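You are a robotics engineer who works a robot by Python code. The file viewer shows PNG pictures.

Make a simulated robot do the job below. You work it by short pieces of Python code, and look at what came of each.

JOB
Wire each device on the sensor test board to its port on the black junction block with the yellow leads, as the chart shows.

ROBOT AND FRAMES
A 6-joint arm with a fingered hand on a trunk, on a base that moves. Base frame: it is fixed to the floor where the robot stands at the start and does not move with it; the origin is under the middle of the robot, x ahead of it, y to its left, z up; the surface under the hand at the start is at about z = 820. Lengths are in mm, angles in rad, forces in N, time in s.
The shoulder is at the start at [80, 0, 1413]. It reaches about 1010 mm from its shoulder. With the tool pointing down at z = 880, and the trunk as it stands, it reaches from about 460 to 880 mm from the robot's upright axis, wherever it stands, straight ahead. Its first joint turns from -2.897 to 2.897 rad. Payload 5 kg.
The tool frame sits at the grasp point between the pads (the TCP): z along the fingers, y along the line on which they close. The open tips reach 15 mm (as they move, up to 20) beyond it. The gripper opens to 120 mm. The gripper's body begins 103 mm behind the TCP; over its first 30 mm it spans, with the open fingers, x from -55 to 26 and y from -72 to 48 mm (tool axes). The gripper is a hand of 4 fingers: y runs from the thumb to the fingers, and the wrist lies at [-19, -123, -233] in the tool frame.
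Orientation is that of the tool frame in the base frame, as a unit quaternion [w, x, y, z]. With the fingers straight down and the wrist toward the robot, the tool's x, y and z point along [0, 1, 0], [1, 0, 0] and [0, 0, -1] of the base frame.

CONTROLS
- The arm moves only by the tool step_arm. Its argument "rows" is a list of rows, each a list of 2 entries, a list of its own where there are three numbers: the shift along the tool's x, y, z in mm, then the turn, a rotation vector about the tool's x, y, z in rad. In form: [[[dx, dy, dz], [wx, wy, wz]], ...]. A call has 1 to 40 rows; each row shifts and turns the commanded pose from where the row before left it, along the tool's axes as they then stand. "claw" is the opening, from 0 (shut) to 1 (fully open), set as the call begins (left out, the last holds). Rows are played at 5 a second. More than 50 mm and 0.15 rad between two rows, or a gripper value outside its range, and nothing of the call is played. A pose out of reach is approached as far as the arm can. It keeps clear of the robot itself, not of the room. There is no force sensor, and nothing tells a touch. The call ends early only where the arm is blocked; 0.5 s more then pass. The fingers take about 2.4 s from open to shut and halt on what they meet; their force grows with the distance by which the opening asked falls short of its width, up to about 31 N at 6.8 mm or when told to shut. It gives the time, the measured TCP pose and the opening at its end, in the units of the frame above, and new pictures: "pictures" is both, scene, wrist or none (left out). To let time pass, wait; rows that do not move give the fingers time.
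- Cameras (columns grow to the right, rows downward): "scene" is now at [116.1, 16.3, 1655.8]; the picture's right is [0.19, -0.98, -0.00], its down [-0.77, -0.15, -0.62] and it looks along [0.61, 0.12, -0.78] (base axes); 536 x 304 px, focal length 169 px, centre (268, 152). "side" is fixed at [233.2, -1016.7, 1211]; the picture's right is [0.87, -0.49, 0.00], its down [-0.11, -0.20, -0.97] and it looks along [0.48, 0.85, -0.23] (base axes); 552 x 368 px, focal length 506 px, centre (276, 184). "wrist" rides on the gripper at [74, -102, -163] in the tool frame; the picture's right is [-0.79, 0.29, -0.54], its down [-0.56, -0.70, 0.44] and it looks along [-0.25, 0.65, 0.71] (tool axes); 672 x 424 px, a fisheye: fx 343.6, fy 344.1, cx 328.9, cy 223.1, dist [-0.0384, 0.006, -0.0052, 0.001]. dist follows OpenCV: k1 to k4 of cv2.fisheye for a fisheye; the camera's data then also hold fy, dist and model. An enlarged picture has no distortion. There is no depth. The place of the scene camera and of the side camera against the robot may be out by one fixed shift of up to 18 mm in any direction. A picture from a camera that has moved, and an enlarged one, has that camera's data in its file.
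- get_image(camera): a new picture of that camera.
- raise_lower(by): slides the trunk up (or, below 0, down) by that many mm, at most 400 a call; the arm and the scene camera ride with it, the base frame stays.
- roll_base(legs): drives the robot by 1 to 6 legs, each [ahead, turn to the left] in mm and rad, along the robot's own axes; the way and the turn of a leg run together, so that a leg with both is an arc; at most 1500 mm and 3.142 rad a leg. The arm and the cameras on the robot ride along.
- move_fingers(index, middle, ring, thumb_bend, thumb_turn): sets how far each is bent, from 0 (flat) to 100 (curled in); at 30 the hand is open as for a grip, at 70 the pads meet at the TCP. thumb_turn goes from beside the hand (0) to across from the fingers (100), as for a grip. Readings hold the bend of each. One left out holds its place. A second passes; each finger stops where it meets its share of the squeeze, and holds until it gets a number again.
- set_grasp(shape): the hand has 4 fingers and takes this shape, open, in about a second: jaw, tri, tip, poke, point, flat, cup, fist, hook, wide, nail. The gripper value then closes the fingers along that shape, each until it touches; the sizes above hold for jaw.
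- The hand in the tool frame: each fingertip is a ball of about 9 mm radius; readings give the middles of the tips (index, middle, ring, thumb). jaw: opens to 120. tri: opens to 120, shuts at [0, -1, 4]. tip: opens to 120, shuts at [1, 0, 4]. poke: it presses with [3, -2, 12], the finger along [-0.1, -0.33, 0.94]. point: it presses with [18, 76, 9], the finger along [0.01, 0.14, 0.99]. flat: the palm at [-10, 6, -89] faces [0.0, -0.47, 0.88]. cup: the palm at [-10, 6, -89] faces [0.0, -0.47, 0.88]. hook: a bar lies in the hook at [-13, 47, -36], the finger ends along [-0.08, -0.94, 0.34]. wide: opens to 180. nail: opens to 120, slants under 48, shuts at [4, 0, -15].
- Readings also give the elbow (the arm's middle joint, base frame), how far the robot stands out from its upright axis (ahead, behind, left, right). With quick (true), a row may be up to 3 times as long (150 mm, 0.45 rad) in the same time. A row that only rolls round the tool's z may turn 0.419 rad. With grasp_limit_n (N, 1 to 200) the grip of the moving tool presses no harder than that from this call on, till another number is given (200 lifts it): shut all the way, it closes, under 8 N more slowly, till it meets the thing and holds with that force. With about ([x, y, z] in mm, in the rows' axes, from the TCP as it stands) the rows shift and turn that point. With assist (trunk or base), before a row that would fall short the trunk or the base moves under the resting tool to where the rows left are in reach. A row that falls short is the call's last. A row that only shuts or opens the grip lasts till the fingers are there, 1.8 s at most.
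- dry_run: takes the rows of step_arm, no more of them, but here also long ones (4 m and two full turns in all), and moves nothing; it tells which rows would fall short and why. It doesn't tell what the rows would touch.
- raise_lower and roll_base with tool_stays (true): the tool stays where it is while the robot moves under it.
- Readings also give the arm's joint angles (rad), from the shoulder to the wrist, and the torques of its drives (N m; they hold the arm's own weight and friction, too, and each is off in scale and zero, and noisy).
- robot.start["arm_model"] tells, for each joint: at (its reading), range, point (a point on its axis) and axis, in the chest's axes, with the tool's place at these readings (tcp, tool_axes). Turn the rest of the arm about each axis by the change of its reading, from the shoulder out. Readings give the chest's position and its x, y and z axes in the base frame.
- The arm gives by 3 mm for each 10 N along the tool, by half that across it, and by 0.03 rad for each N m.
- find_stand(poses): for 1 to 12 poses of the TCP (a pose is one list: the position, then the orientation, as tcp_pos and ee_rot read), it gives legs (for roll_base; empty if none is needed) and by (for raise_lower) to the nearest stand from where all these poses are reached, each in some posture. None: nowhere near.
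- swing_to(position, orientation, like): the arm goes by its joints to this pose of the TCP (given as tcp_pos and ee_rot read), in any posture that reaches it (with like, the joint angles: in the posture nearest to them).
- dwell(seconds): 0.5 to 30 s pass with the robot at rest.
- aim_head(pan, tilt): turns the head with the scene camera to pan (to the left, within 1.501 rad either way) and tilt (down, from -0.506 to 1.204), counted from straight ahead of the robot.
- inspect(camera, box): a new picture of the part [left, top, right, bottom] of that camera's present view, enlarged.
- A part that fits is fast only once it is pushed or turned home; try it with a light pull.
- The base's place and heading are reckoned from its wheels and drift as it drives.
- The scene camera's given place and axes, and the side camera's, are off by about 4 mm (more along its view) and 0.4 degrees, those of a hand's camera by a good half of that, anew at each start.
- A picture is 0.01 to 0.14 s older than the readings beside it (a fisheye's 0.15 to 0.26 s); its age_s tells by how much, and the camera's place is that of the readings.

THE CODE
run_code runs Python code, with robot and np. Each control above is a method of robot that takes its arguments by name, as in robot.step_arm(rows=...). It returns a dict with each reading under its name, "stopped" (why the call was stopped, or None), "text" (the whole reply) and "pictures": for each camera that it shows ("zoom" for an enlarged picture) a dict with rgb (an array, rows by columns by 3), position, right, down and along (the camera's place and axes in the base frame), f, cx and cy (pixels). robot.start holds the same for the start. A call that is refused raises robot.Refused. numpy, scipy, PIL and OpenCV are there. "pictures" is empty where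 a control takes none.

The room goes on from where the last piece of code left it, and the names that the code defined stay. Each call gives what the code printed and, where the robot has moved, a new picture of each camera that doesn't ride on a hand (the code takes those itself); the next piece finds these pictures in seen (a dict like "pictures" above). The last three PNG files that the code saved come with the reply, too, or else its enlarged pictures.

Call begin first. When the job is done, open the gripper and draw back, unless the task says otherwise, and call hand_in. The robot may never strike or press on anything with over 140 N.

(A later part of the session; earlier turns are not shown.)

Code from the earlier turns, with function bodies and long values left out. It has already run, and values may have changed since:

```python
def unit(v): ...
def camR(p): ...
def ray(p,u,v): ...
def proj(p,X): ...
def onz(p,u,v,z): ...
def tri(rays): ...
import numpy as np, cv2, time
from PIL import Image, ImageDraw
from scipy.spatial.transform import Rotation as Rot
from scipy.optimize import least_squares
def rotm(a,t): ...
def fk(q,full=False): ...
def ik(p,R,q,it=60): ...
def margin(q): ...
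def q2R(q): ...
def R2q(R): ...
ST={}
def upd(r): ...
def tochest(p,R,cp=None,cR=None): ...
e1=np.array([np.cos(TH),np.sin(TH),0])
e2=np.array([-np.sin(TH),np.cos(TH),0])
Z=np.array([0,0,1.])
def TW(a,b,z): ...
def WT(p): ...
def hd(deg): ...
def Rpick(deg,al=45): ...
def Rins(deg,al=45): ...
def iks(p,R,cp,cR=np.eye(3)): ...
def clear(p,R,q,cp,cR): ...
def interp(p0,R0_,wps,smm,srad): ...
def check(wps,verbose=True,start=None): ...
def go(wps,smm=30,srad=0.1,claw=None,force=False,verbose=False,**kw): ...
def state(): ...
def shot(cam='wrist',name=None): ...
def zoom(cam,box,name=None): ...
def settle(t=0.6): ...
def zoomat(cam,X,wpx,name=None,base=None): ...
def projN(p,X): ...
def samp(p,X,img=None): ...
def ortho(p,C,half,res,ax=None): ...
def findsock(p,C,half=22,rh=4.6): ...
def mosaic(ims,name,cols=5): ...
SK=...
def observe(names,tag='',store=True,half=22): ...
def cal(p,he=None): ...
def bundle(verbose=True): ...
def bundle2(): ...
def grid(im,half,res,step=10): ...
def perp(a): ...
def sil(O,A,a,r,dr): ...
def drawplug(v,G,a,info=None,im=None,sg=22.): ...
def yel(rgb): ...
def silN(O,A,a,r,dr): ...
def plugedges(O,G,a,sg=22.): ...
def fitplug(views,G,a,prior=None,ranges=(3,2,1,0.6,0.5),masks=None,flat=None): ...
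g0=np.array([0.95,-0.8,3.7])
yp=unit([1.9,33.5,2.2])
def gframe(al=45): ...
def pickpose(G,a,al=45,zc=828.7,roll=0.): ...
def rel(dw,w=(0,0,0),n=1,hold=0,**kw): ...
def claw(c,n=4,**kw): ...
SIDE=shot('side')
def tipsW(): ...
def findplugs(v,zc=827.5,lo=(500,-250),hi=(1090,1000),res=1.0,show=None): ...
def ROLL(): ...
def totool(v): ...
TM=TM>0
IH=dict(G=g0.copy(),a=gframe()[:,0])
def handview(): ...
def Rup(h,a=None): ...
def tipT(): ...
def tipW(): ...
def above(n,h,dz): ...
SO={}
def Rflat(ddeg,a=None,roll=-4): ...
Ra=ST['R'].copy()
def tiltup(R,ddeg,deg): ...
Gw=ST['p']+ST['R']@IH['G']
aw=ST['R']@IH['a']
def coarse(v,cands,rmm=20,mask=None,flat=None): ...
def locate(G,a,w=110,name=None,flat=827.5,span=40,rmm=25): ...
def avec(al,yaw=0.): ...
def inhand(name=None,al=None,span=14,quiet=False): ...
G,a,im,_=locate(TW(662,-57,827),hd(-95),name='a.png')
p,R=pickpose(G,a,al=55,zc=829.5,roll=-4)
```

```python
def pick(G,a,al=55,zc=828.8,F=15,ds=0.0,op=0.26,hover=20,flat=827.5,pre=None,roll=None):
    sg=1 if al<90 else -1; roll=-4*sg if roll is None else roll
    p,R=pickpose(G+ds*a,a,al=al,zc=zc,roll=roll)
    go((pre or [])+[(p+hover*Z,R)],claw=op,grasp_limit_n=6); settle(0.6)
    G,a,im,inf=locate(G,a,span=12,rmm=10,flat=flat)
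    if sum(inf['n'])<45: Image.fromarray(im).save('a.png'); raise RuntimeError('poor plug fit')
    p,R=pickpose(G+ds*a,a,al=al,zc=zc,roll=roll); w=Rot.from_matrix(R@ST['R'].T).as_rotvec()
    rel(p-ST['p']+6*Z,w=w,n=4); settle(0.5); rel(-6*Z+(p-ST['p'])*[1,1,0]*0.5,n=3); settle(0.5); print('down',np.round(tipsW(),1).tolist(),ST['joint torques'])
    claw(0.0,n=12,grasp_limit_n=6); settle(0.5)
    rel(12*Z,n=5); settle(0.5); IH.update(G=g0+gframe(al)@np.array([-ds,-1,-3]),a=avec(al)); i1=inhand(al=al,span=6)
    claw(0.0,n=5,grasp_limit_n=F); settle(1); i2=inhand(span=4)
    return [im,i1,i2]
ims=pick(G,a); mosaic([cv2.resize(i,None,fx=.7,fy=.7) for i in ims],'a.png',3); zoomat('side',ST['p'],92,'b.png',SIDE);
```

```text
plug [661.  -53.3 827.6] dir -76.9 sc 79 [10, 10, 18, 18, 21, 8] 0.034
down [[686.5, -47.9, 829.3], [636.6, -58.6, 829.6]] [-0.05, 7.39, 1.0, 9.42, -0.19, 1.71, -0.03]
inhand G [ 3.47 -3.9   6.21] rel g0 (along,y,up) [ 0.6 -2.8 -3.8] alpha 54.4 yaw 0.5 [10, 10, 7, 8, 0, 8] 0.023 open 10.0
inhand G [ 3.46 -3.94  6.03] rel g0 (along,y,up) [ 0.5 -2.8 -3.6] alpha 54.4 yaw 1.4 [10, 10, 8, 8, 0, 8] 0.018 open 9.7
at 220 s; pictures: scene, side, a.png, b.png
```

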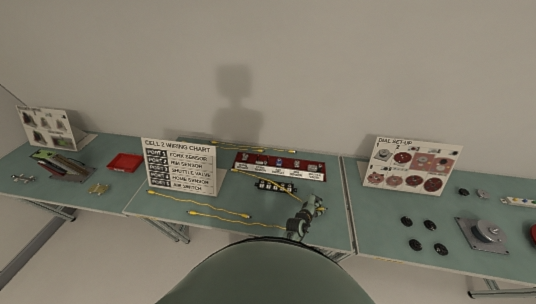

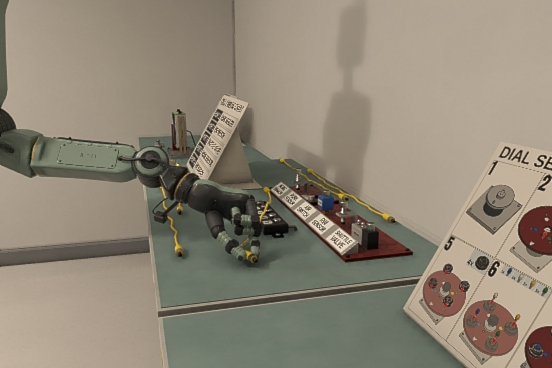

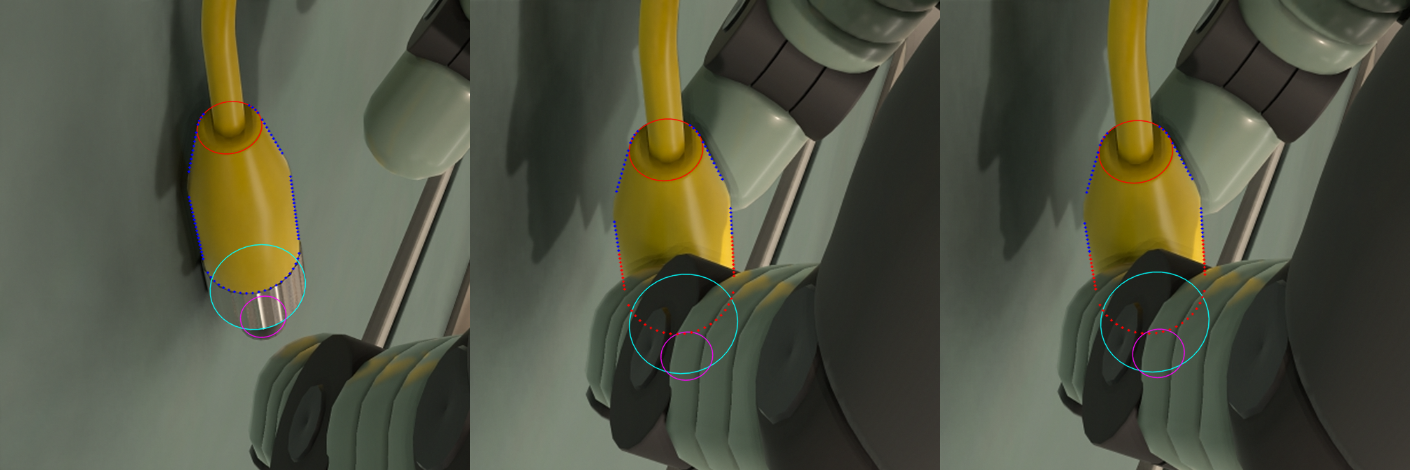

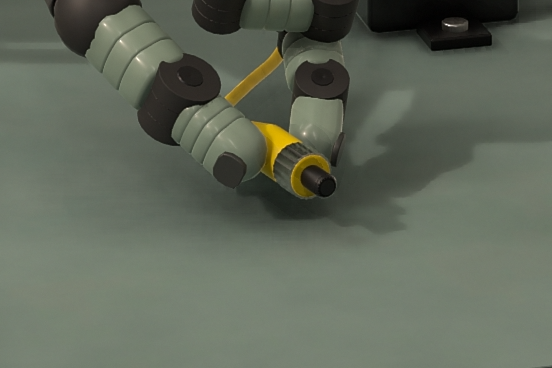

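```python
Rb=Rflat(-90)
go([(TW(670,20,1030),tiltup(Rb,-90,15)),(TW(670,170,1230),tiltup(Rb,-90,35))],smm=15,srad=0.05,verbose=True); settle(1); inhand('a.png'); zoom('scene',[170,60,350,230],'b.png');
```

```text
check: err 0.000 jump 0.10 |q6|min 0.54 margin [2.23 0.93 0.51 1.31 0.46 2.38] q [-0.63  0.16  2.05 -1.55 -1.55 -0.62] {'table': (31, 'idx')}
inhand G [ 3.61 -3.28  7.08] rel g0 (along,y,up) [ 1.1 -2.1 -4.4] alpha 52.5 yaw -0.4 [10, 10, 9, 9, 0, 8] 0.024 open 7.5
at 227 s; pictures: scene, side, a.png, b.png
```

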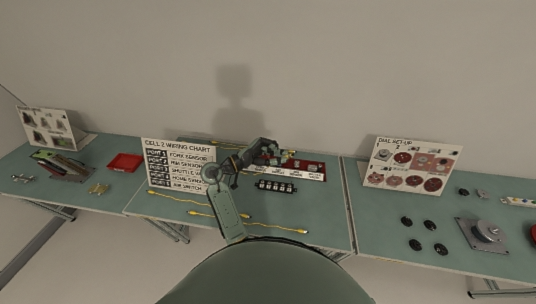

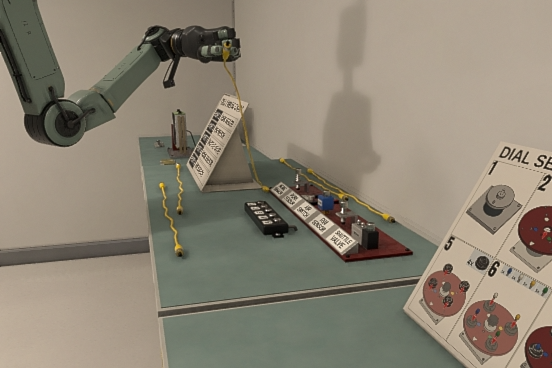

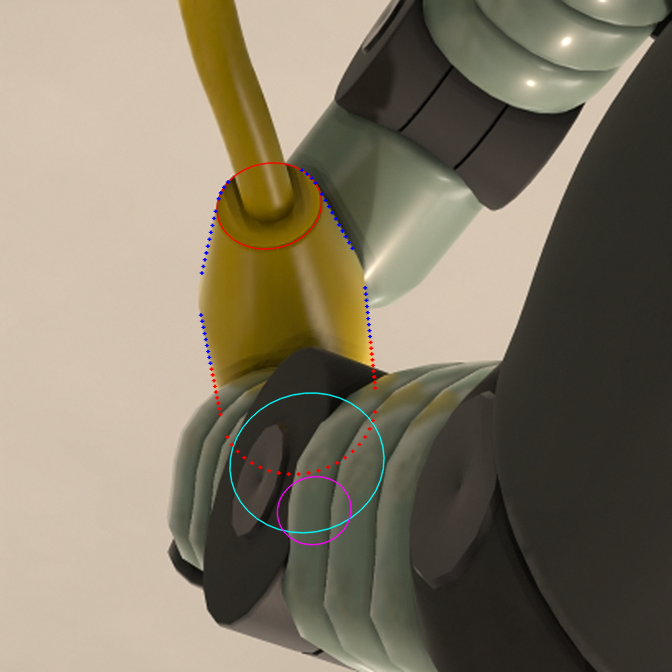

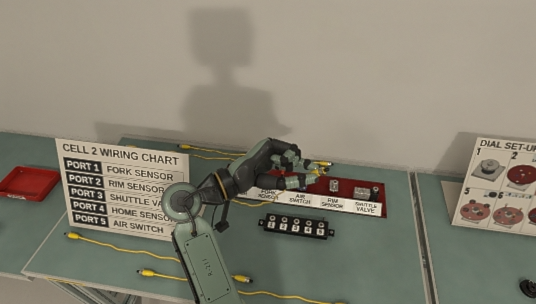

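```python
go([(TW(650,290,1340),tiltup(Rb,-90,50))],smm=12,srad=0.05,verbose=True); settle(1.5); inhand(); zoom('side',[120,0,400,260],'a.png'); zoom('scene',[170,60,350,230],'b.png'); shot('wrist','c.png');
```

```text
check: err 0.000 jump 0.03 |q6|min 1.56 margin [1.99 1.33 0.53 1.01 0.43 2.13] q [-0.87  0.36  1.92 -1.85 -1.57 -0.87] {}
inhand G [ 3.94 -3.54  7.18] rel g0 (along,y,up) [ 1.  -2.3 -4.7] alpha 53.1 yaw 1.4 [10, 10, 9, 9, 0, 8] 0.026 open 7.9
at 232 s; pictures: scene, side, a.png, b.png, c.png
```

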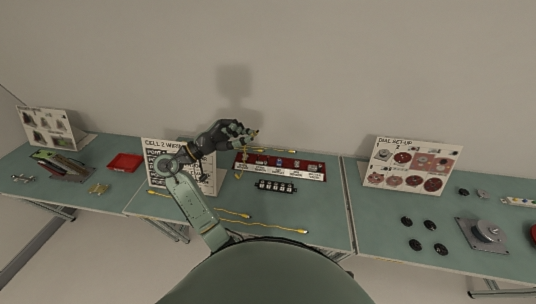

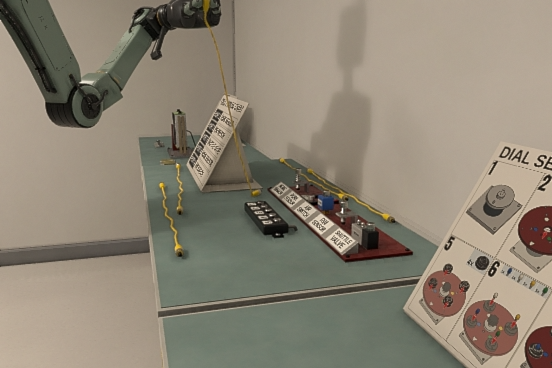

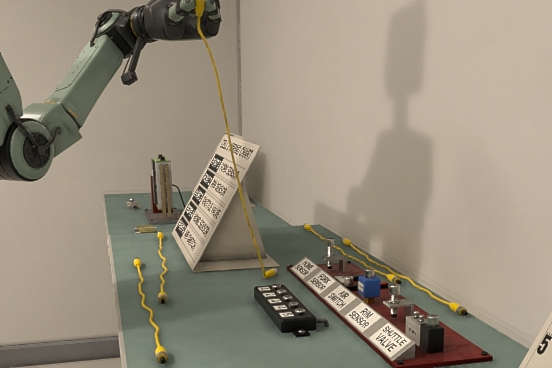

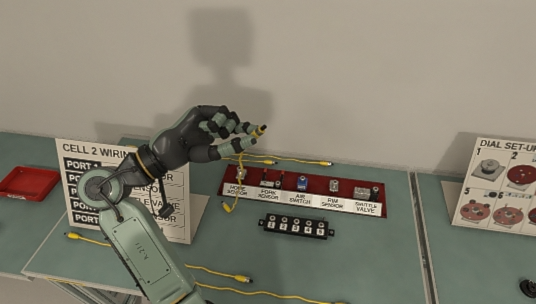

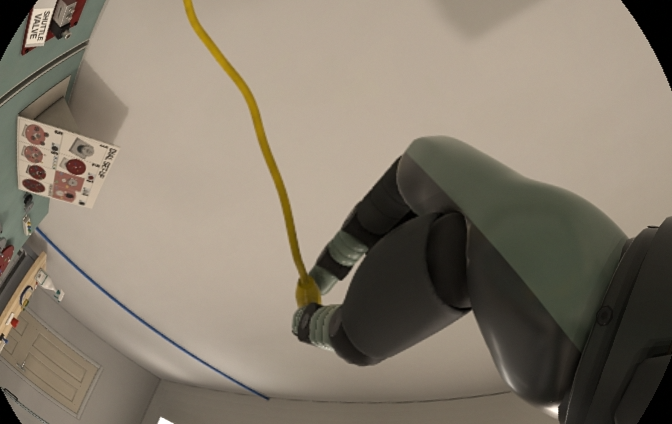

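```python
go([(TW(690,330,1430),tiltup(Rb,-90,55))],smm=10,srad=0.05,verbose=True); settle(1.0); za=zoom('side',[120,60,400,260])
go([(TW(660,330,1450),tiltup(Rb,-90,55))],smm=6,srad=0.05); settle(3); inhand(); zb=zoom('side',[120,60,400,260]); mosaic([za['rgb'],zb['rgb']],'a.png',2); zoom('scene',[170,60,350,230],'b.png');
```

```text
check: err 0.000 jump 0.04 |q6|min 1.48 margin [2.   1.55 0.66 0.99 0.45 1.99] q [-0.85  0.57  1.8  -1.88 -1.48 -1.01] {}
inhand G [ 4.05 -3.85  6.44] rel g0 (along,y,up) [ 0.2 -2.7 -4.4] alpha 51.2 yaw 0.5 [10, 10, 9, 8, 0, 7] 0.019 open 9.6
at 242 s; pictures: scene, side, a.png, b.png
```

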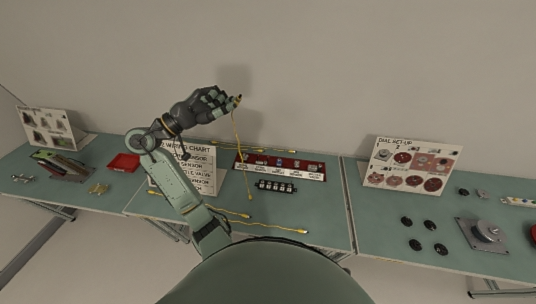

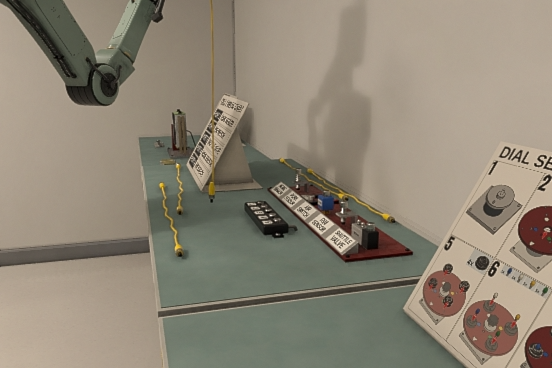

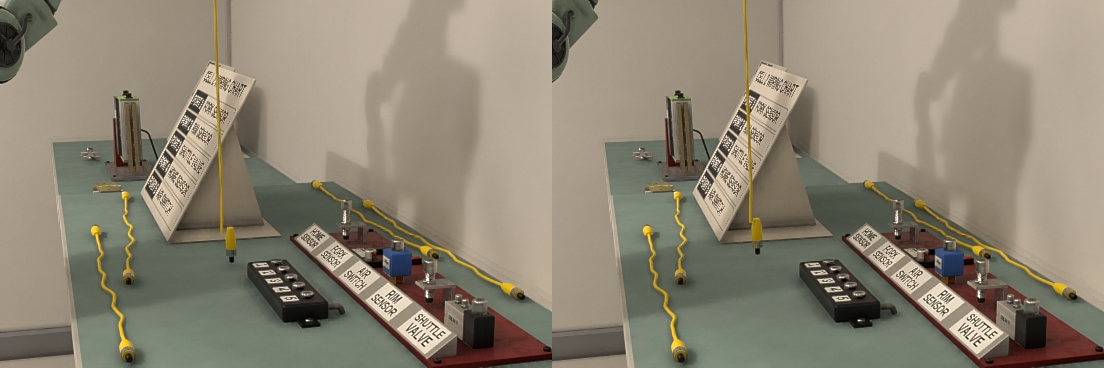

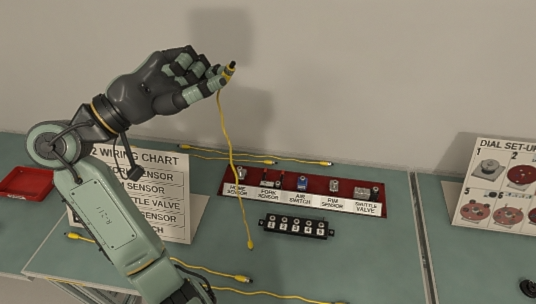

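```python
za=zoom('side',[170,155,262,216],'a.png'); zb=zoom('scene',[206,165,295,215],'b.png')
```

```text
at 245 s; pictures: a.png, b.png
```

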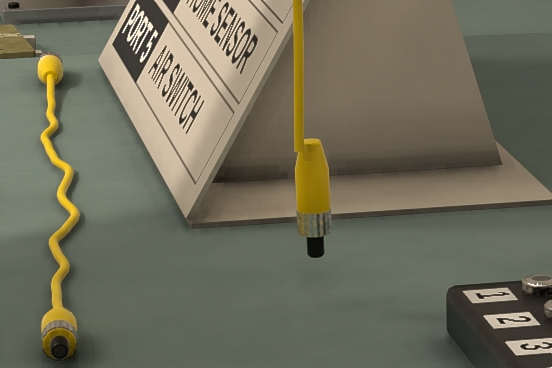

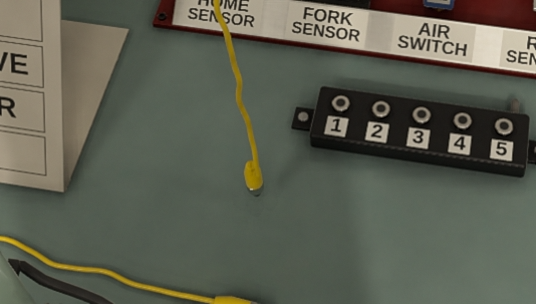

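```python
ims=[]
for k in range(6):
    settle(0.7 if k<4 else 4); ims.append(zoom('side',[170,155,262,216])['rgb'][60:300,200:420])
mosaic(ims,'a.png',6)
```

```text
at 259 s; pictures: scene, side, a.png
```

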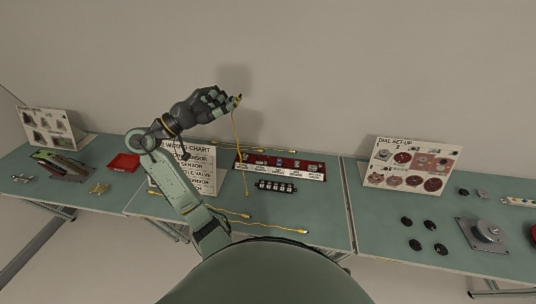

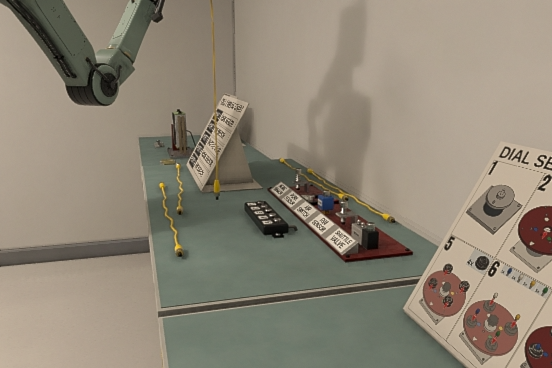

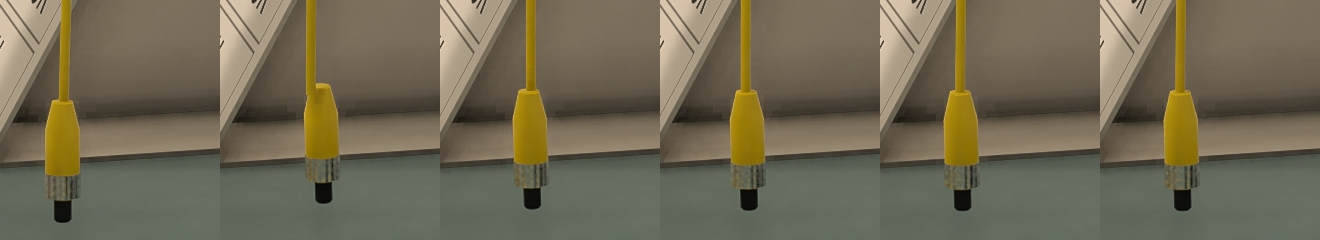

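```python
go([(TW(665,400,1455),tiltup(Rb,-90,55))],smm=4,srad=0.05,verbose=True); settle(4)
path=[(TW(665,400,1425),55),(TW(665,370,1395),55),(TW(665,300,1360),50),(TW(668,150,1250),35),(TW(670,20,1080),20),(TW(670,-70,930),5),(TW(670,-90,860),0)]
go([(p,tiltup(Rb,-90,t)) for p,t in path],smm=12,srad=0.05,verbose=True); settle(1); inhand(); zoom('scene',[170,120,350,240],'b.png');
```

```text
check: err 0.000 jump 0.06 |q6|min 1.50 margin [1.89 1.48 0.73 0.9  0.44 1.93] q [-0.97  0.69  1.67 -1.96 -1.57 -1.02] {}
check: err 0.000 jump 0.05 |q6|min 0.70 margin [1.89 1.02 0.44 0.9  0.42 2.01] q [ 0.23 -0.1   1.62 -0.86 -0.7  -0.14] {'table': (27, 'idx')}
inhand G [ 4.   -3.39  6.76] rel g0 (along,y,up) [ 0.5 -2.2 -4.5] alpha 50.9 yaw 0.2 [10, 10, 10, 8, 0, 8] 0.021 open 8.9
at 282 s; pictures: scene, side, b.png
```

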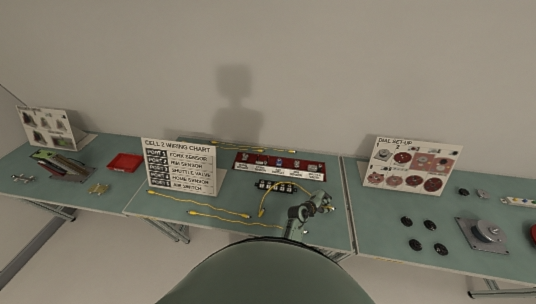

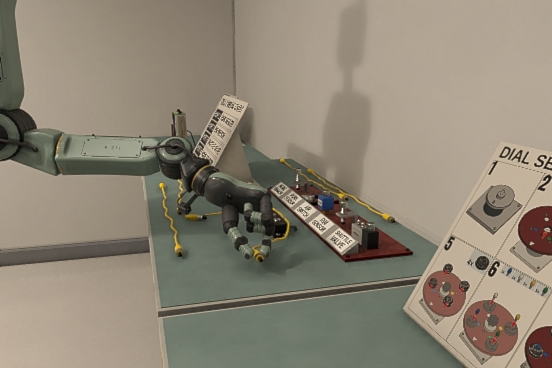

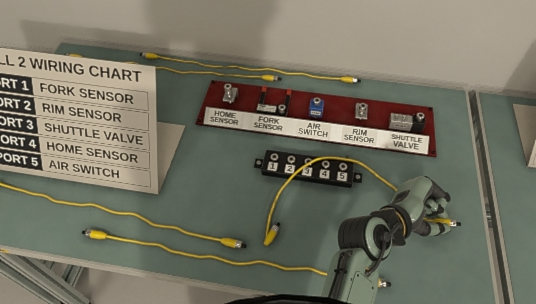

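```python
go([(TW(650,-110,980),tiltup(Rb,-90,10)),(TW(640,-220,980),tiltup(Rb,-90,10)),(TW(640,-275,880),Rb)],smm=10,srad=0.05,verbose=True); settle(1); inhand(); zoom('scene',[190,120,400,250],'b.png');
```

```text
check: err 0.000 jump 0.07 |q6|min 0.48 margin [2.14 0.99 0.63 2.01 1.19 2.04] q [ 0.72  0.05  1.52 -0.17 -0.48 -0.96] {'table': (46, 'idx')}
inhand G [ 4.18 -3.48  6.61] rel g0 (along,y,up) [ 0.2 -2.3 -4.6] alpha 50.6 yaw 0.8 [10, 10, 10, 8, 0, 8] 0.018 open 8.9
at 291 s; pictures: scene, side, b.png
```

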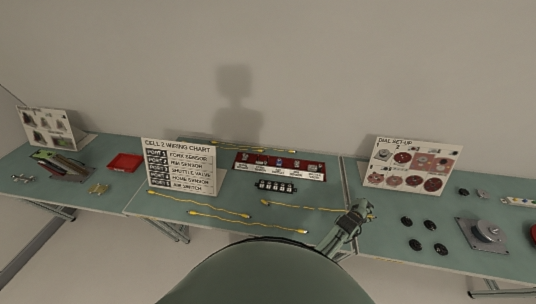

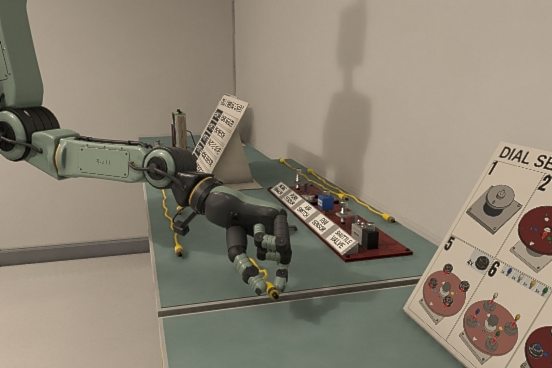

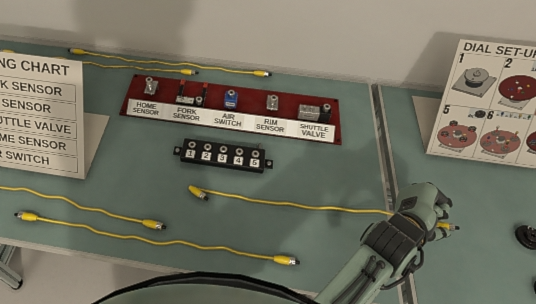

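```python
def putdown(z=828.5):
    Gw=ST['p']+ST['R']@IH['G']; rel((z+3-Gw[2])*Z,n=max(2,int((Gw[2]-z)/10))); settle(0.5)
    Gw=ST['p']+ST['R']@IH['G']; rel((z-Gw[2])*Z,n=2); settle(0.5)
    claw(0.28,n=6,grasp_limit_n=6); rel(45*Z,n=4)
putdown()
def pickpose(G,a,al=45,zc=828.7,roll=0.):
    d=unit([a[0],a[1],0]); s=1 if al<90 else -1; Fw=np.array([d,s*np.cross(Z,d),s*Z]).T
    R=Rot.from_rotvec(d*np.radians(roll)).as_matrix()@Fw@gframe(al).T
    return np.array([G[0],G[1],zc])-R@g0,R
SC=zoom('scene',[190,120,400,250])
G=onz(SC,201,194,827.5); print(WT(G))
p,R=pickpose(G,hd(65),al=135,roll=4)
go([(ST['p']+70*Z,ST['R']),(p+110*Z,R),(p+50*Z,R)],verbose=True); settle(0.6)
G,a,im,_=locate(G,hd(65),name='a.png'); shot('wrist','b.png'); zoomat('side',ST['p'],120,'c.png',SIDE);
```

```text
[662.078 246.691 827.5  ]
check: err 0.000 jump 0.07 |q6|min 0.53 margin [2.14 0.84 0.44 2.44 0.75 1.99] q [ 0.08 -0.3   1.89  0.42 -0.74  0.54] {'table': (47, 'idx'), 'block': (54, 'idx')}
plug [663.8 261.4 827.3] dir 51.9 sc 43 [4, 1, 5, 0, 11, 0] 0.079
at 303 s; pictures: scene, side, a.png, b.png, c.png
```

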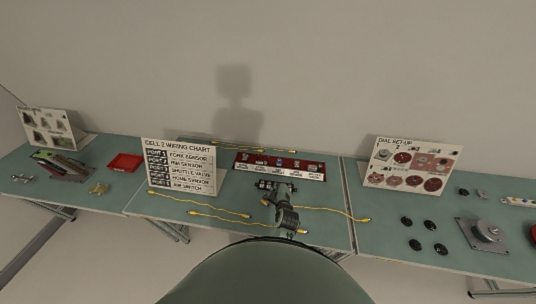

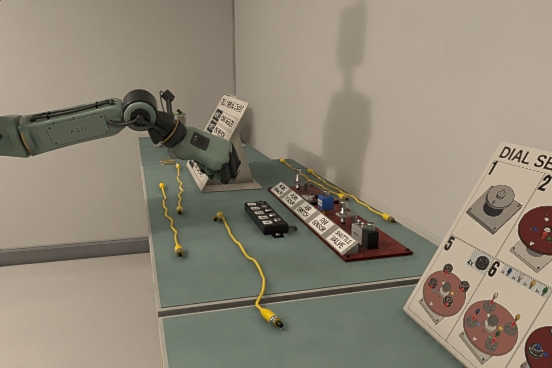

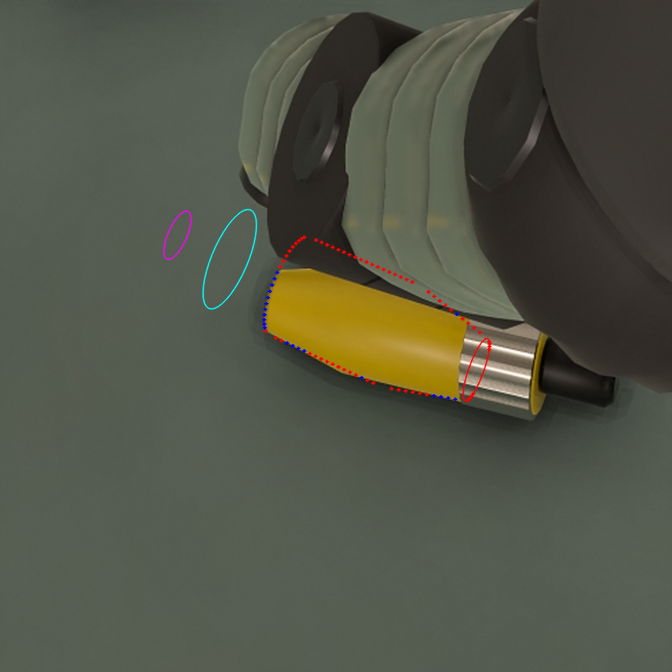

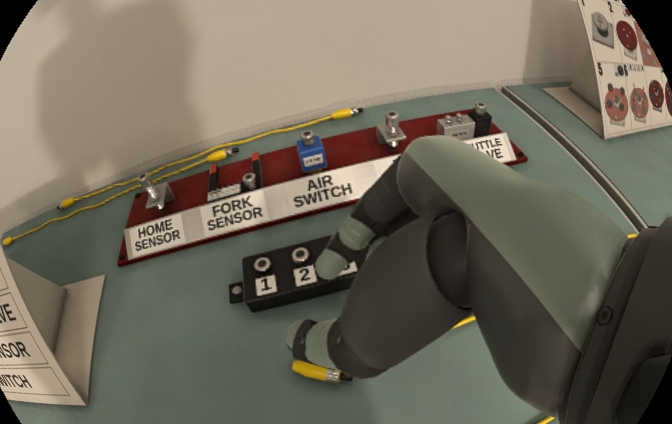

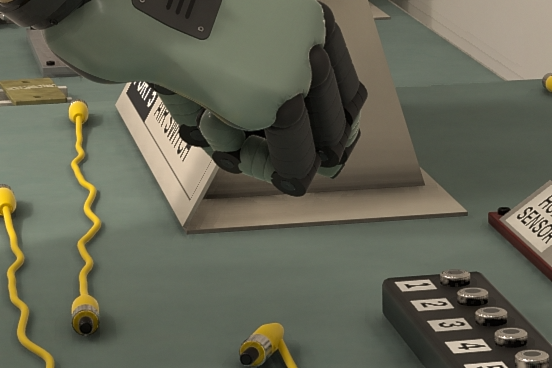

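```python
rel(-60*e2-20*e1+20*Z,n=4); settle(0.6)
G,a,im,_=locate(G,hd(-125),w=130,name='a.png'); zoomat('side',G+TW(0,0,15),92,'b.png',SIDE);
```

```text
plug [658.1 252.8 826.9] dir -118.5 sc 52 [5, 10, 0, 18, 15, 8] 0.047
at 304 s; pictures: scene, side, a.png, b.png
```

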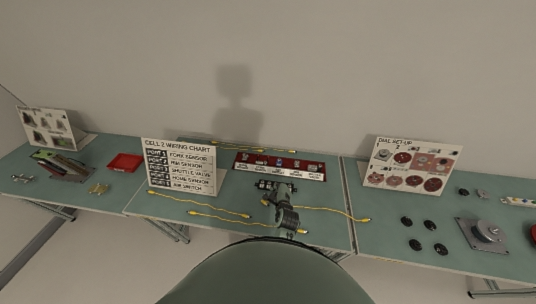

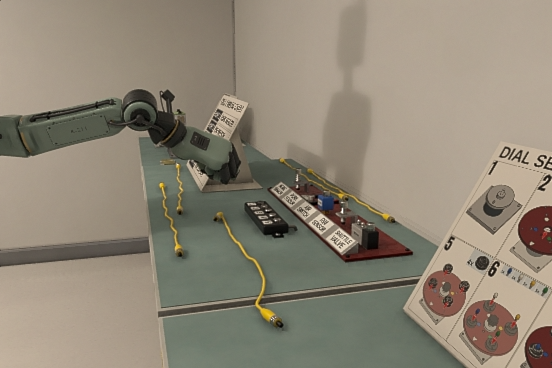

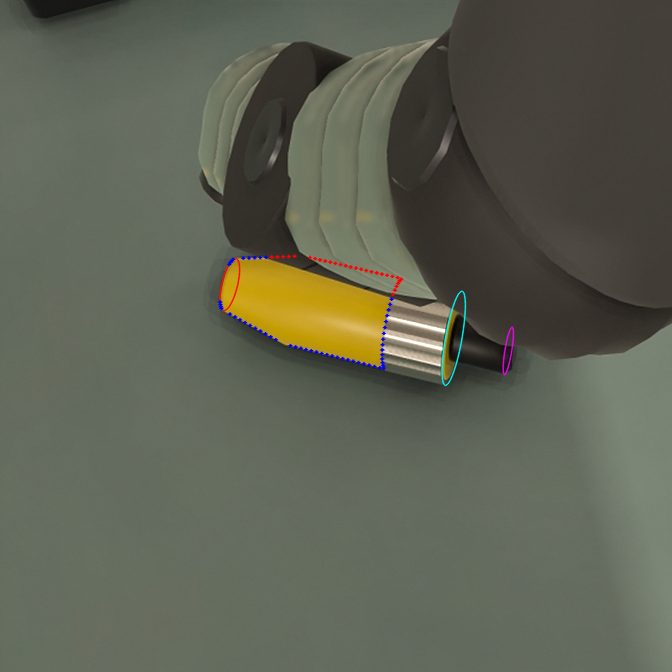

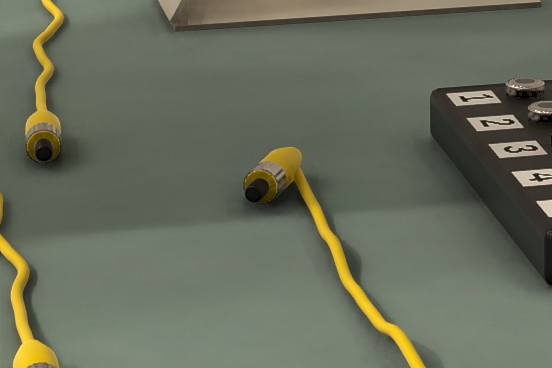

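```python
state(); print(ST['text']); print(e1,e2,Z)
r=rel(30*Z,n=3); print(r['text'])
```

```text
t 304.2 TCP(table) [662.4 228.8 939.9] open 31.6 q [ 0.108 -0.293  2.079  0.344 -0.951  0.595] chest z 1474.2 tips [-0.1, 25.6, 5.5] [0.3, -27.4, 3.7]
time_s: 304.2
tcp_pos: [696.4, 78.8, 939.9]
ee_rot: [-0.169, 0.858, 0.367, 0.318]
opening: 31.6
shape: tip
bend: [57.0, 93.0, 95.0, 59.0, 100.0]
fingertips: [[-0.1, 25.6, 5.5], [-10.5, -5.2, -55.4], [-32.8, -8.8, -66.5], [0.3, -27.4, 3.7]]
joint angles: [0.108, -0.293, 0.0, 2.079, 0.344, -0.951, 0.595]
joint torques: [-0.56, 6.26, 0.87, 9.88, 0.44, 1.97, -0.06]
elbow: [176.4, 143.7, 1071.0]
trunk travel left (down, up): [-752.0, 88.0]
robot x, y, heading: [176.3, 136.9, -0.236]
stands out: [566.0, 296.0, 338.0, 338.0]
chest position: [174.3, 135.9, 1474.2]
chest axes: [[0.9728, -0.2318, 0.0], [0.2318, 0.9728, 0.0], [0.0, 0.0, 1.0]]
head pan, tilt: [0.15, 0.85]
[ 0.976 -0.218  0.   ] [0.218 0.976 0.   ] [0. 0. 1.]
time_s: 305.2
tcp_pos: [697.4, 77.3, 970.2]
ee_rot: [-0.169, 0.858, 0.367, 0.318]
opening: 31.6
shape: tip
bend: [57.0, 93.0, 95.0, 59.0, 100.0]
fingertips: [[-0.1, 25.6, 5.5], [-10.5, -5.2, -55.4], [-32.8, -8.8, -66.5], [0.3, -27.4, 3.7]]
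joint angles: [0.108, -0.283, 0.0, 2.161, 0.323, -1.038, 0.632]
joint torques: [0.58, 6.35, 0.69, 9.43, 0.63, 1.83, -0.16]
elbow: [181.2, 140.9, 1071.9]
joints allow a turn about the tool's z of: [1.222, 0.0]
trunk travel left (down, up): [-752.0, 88.0]
robot x, y, heading: [176.3, 136.9, -0.236]
stands out: [566.0, 296.0, 338.0, 338.0]
chest position: [174.3, 135.9, 1474.2]
chest axes: [[0.9728, -0.2318, 0.0], [0.2318, 0.9728, 0.0], [0.0, 0.0, 1.0]]
head pan, tilt: [0.15, 0.85]
at 305 s; pictures: scene, side
```

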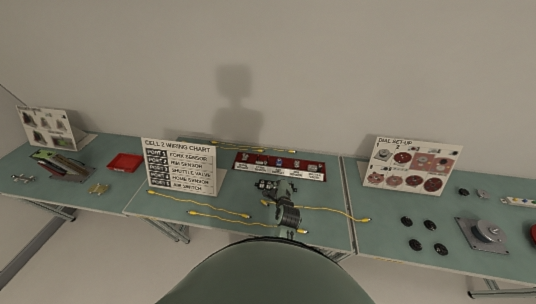

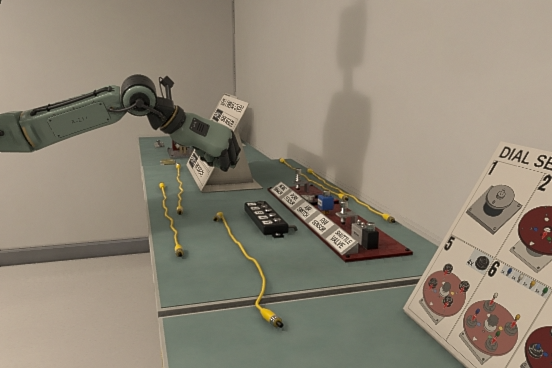

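```python
def mkrows(wps,smm,srad):
    p,R=ST['p'],ST['R'];rows=[]
    for p1,R1 in interp(p,R,wps,smm,srad):
        rows.append([(R.T@(p1-p)).tolist(),Rot.from_matrix(R.T@R1).as_rotvec().tolist()]); p,R=p1,R1
    return rows
r=robot.dry_run(rows=mkrows([(ST['p']-90*Z,ST['R'])],30,0.1)); print(r)
r=robot.dry_run(rows=mkrows([(ST['p']+20*Z,ST['R'])],30,0.1)); print(r)
```

```text
{'stopped': None, 'text': "would fall short: row 2, 3 (row 2: the arm would meet the robot's body; short by 27.0 mm and 0.0 rad; the last pose is in reach with the trunk moved by 50.0 mm; with assist the robot looks for a place from which the rows are in reach)\nfingertips at the last pose, as now bent (base frame): [[717.0, 63.0, 875.0], [663.0, 47.0, 914.0], [645.0, 32.0, 907.0], [678.0, 98.0, 878.0]]", 'would fall short': "row 2, 3 (row 2: the arm would meet the robot's body; short by 27.0 mm and 0.0 rad; the last pose is in reach with the trunk moved by 50.0 mm; with assist the robot looks for a place from which the rows are in reach)", 'fingertips at the last pose, as now bent (base frame)': [[717.0, 63.0, 875.0], [663.0, 47.0, 914.0], [645.0, 32.0, 907.0], [678.0, 98.0, 878.0]], 'pictures': {}}
{'stopped': None, 'text': 'every row is in reach\nfingertips at the last pose, as now bent (base frame): [[717.0, 64.0, 985.0], [663.0, 47.0, 1024.0], [645.0, 32.0, 1017.0], [678.0, 99.0, 988.0]]', 'every row is in reach': '', 'fingertips at the last pose, as now bent (base frame)': [[717.0, 64.0, 985.0], [663.0, 47.0, 1024.0], [645.0, 32.0, 1017.0], [678.0, 99.0, 988.0]], 'pictures': {}}
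at 305 s; pictures: scene, side
```

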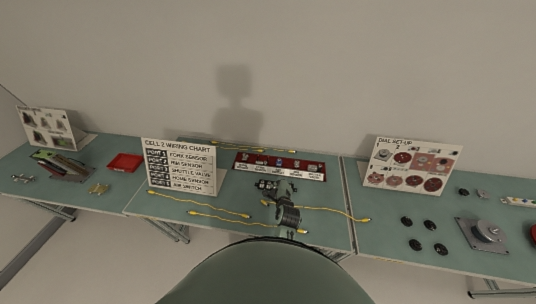

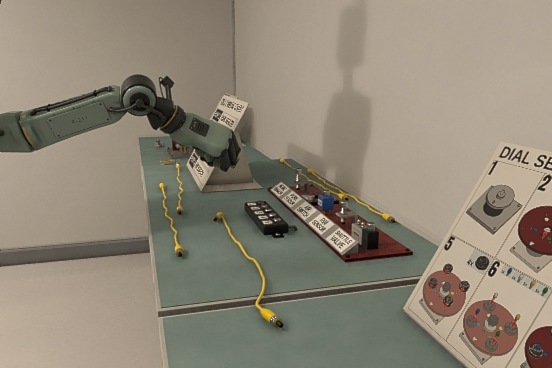

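```python
def go(wps,smm=30,srad=0.1,claw=None,force=False,verbose=False,**kw):
    if isinstance(wps,tuple): wps=[wps]
    wps=[(np.array(p,float),R) for p,R in wps]
    c=check(wps,verbose)
    if not force and (not c['ok'] or min(c['cl'][k][0] for k in ('chart','dial','wall'))<5 or c['cl']['table'][0]<-8):
        check(wps); raise RuntimeError('path refused by my check')
    for s in (30,50,80,120,200):
        dr=mkrows(wps,s,s/300.)
        if len(dr)<=40: break
    t=robot.dry_run(rows=dr)
    if 'would fall short' in t: raise RuntimeError('dry run: '+t['would fall short'])
    rows=mkrows(wps,smm,srad)
    if claw is not None: kw['claw']=claw
    for i in range(0,len(rows),40):
        r=upd(robot.step_arm(rows=rows[i:i+40],**kw))
        if r['stopped'] or 'short' in r['text']: print(r['text']); raise RuntimeError('stopped/short')
    err=np.linalg.norm(ST['p']-wps[-1][0])
    if err>5: print('WARNING arrival error',err)
    return r
def rel(dw,w=(0,0,0),n=1,hold=0,**kw):
    R=ST['R']; p0=ST['p'].copy(); rows=[]; d=np.array(dw,float)/n; wv=np.array(w,float)/n
    for i in range(n):
        rows.append([(R.T@d).tolist(),(R.T@wv).tolist()]); R=Rot.from_rotvec(wv).as_matrix()@R
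    rows+=[[[0,0,0],[0,0,0]]]*hold
    r=upd(robot.step_arm(rows=rows,**kw))
    if r['stopped'] or 'short' in r['text']: print('STOPPED/SHORT',r['text'])
    err=np.linalg.norm(ST['p']-p0-np.array(dw))
    if err>5: print('WARNING rel error',round(err,1))
    return r
G=TW(635,-280,827.5); p,R=pickpose(G,hd(-75),al=50,roll=-4)
go([(TW(700,0,1000),Rpick(-90,10)),(p+50*Z,R)],verbose=True); settle(0.6)
G,a,im,_=locate(G,hd(-75),name='a.png',w=130)
```

```text
check: err 0.000 jump 0.13 |q6|min 0.68 margin [1.96 0.91 0.4  2.3  0.5  1.25] q [ 0.9   0.07  1.54  0.56 -0.68 -1.76] {'table': (49, 'idx')}
plug [ 638.2 -277.9  827. ] dir -73.9 sc 80 [10, 10, 18, 18, 21, 8] 0.041
at 311 s; pictures: scene, side, a.png
```

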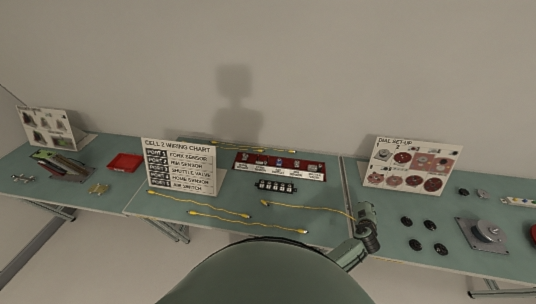

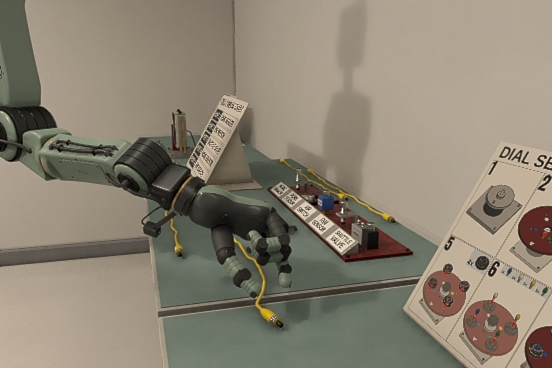

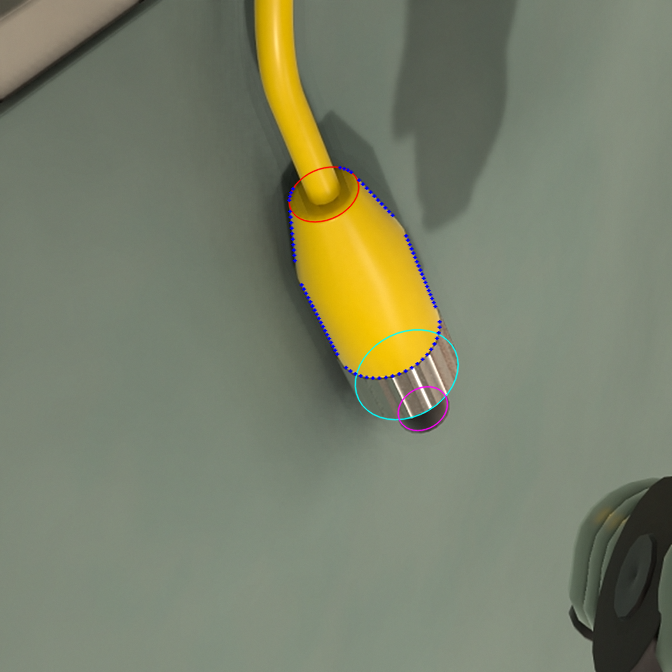

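```python
man=dict(p1=(169,18),p2=(169,15),p3=(167,14),p4=(169,14),p5=(167,10),home=(163,24),fork=(164,20),air=(161,17),rim=(162,11),shut=(157,6))
SUV={};ims=[]
for n,(u,v) in man.items():
    z=SO[n]; uv=np.array(z['crop'])+(np.array([u,v])+.5)/2.5-.5; X=onz(z,*uv,SK[n][2]); f=findsock(z,X,11); SUV[n]=f['uv'] if np.linalg.norm(f['uv']-uv)<1.5 else uv; print(n,f['uv']-uv,round(f['r'],2)); ims.append(f['vis'])
def res(x): return np.r_[np.concatenate([proj(cal(SO[n],x*[1,1,1,.001,.001,.001]),SK[n])-SUV[n] for n in man])/0.7,x/[15,15,15,8,8,8]]
s=least_squares(res,np.zeros(6)); HS_=s.x*[1,1,1,.001,.001,.001]; print(s.x,(s.fun[:20]*.7).reshape(-1,2).T)
def sidez(X,w=92,name=None): return cal(zoomat('side',X,w,name,cal(SIDE,HS_)),HS_)
ims=pick(G,a,flat=827.3); mosaic([cv2.resize(i,None,fx=.7,fy=.7) for i in ims],'a.png',3)
```

```text
p1 [-0.031  0.362] 4.53
p2 [0.011 0.517] 4.57
p3 [0.098 0.244] 4.63
p4 [0.232 0.271] 4.61
p5 [0.417 0.427] 4.62
home [-0.107 -0.066] 4.72
fork [-0.053  0.361] 4.62
air [ 0.346 -0.162] 4.62
rim [-0.148  0.276] 4.65
shut [ 0.723 -1.411] 4.6
[-2.226  5.489 -7.116 -9.886  3.054  0.419] [[ 0.109  0.126  0.003 -0.092 -0.232  0.103  0.114 -0.051 -0.452  0.376]
 [-0.464  0.063  0.09   0.106  0.119 -0.103  0.024  0.225  0.424 -0.46 ]]
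plug [ 638.3 -277.9  828. ] dir -73.7 sc 78 [10, 10, 18, 18, 21, 8] 0.035
down [[661.4, -271.7, 831.1], [612.4, -285.6, 831.3]] [-0.33, 14.4, 0.51, 9.89, 0.71, 1.23, 0.05]
inhand G [ 3.88 -3.62  5.86] rel g0 (along,y,up) [ 0.1 -2.5 -3.9] alpha 54.4 yaw 0.2 [10, 10, 9, 9, 0, 8] 0.018 open 9.9
inhand G [ 4.05 -4.14  5.88] rel g0 (along,y,up) [ 0.  -3.  -4.1] alpha 54.4 yaw -0.2 [10, 10, 8, 9, 0, 8] 0.024 open 8.9
at 323 s; pictures: scene, side, a.png
```

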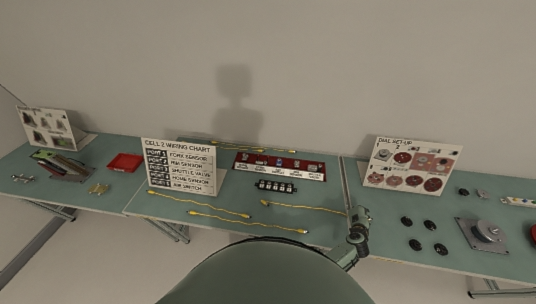

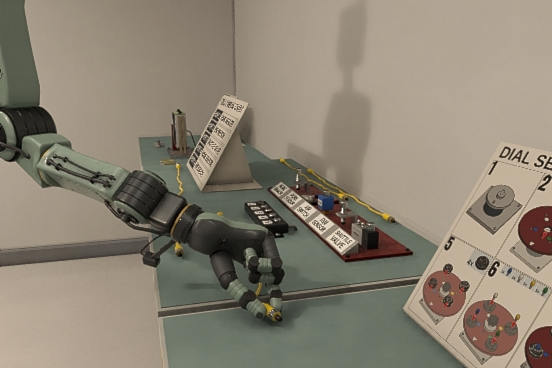

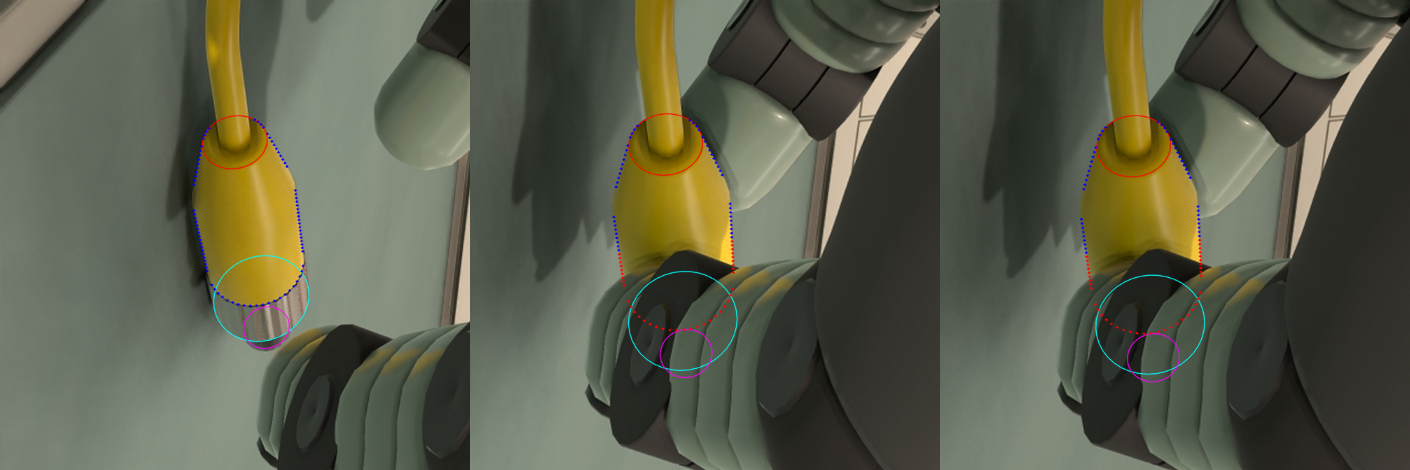

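```python
p,R=above('fork',45,60)
go([(TW(660,-200,980),Rpick(-80,30)),(TW(720,-50,1100),Rins(90,80)),(TW(780,110,1120),Rup(70))],smm=15,srad=0.06,verbose=True)
r=upd(robot.raise_lower(by=-90,tool_stays=True)); settle(0.5); inhand()
p,R=above('fork',45,60)
go([(p+60*Z,R),(p,R)],smm=12,srad=0.05,verbose=True); settle(1); inhand('b.png'); state()
shot('wrist','a.png'); zd=sidez(SK['fork']+30*Z); zs=zoom('scene',[190,110,370,230]); mosaic([zd['rgb'],zs['rgb']],'c.png',2)
```

```text
check: err 0.000 jump 0.21 |q6|min 0.59 margin [1.99 1.2  0.47 2.26 0.17 1.18] q [ 0.35  0.24  2.09  0.43 -1.54  0.45] {'table': (28, 'idx')}
inhand G [ 4.08 -3.77  6.08] rel g0 (along,y,up) [ 0.1 -2.6 -4.2] alpha 52.9 yaw -1.7 [9, 10, 4, 9, 0, 8] 0.025 open 7.7
check: err 0.000 jump 0.07 |q6|min 1.14 margin [2.57 1.49 0.38 2.48 0.28 1.7 ] q [-0.23  0.35  1.63 -0.38 -1.14  1.3 ] {'board': (37, 'thb')}
inhand G [ 4.44 -4.26  5.88] rel g0 (along,y,up) [-0.3 -3.1 -4.4] alpha 53.2 yaw -1.8 [10, 10, 8, 9, 0, 8] 0.027 open 8.2
t 339.7 TCP(table) [912.9 280.1 947.5] open 8.2 q [-0.236  0.344  1.641 -0.382 -1.143  1.302] chest z 1384.7 tips [1.9, 11.0, 5.7] [-0.3, -16.5, 3.2]
at 340 s; pictures: scene, side, b.png, a.png, c.png
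```

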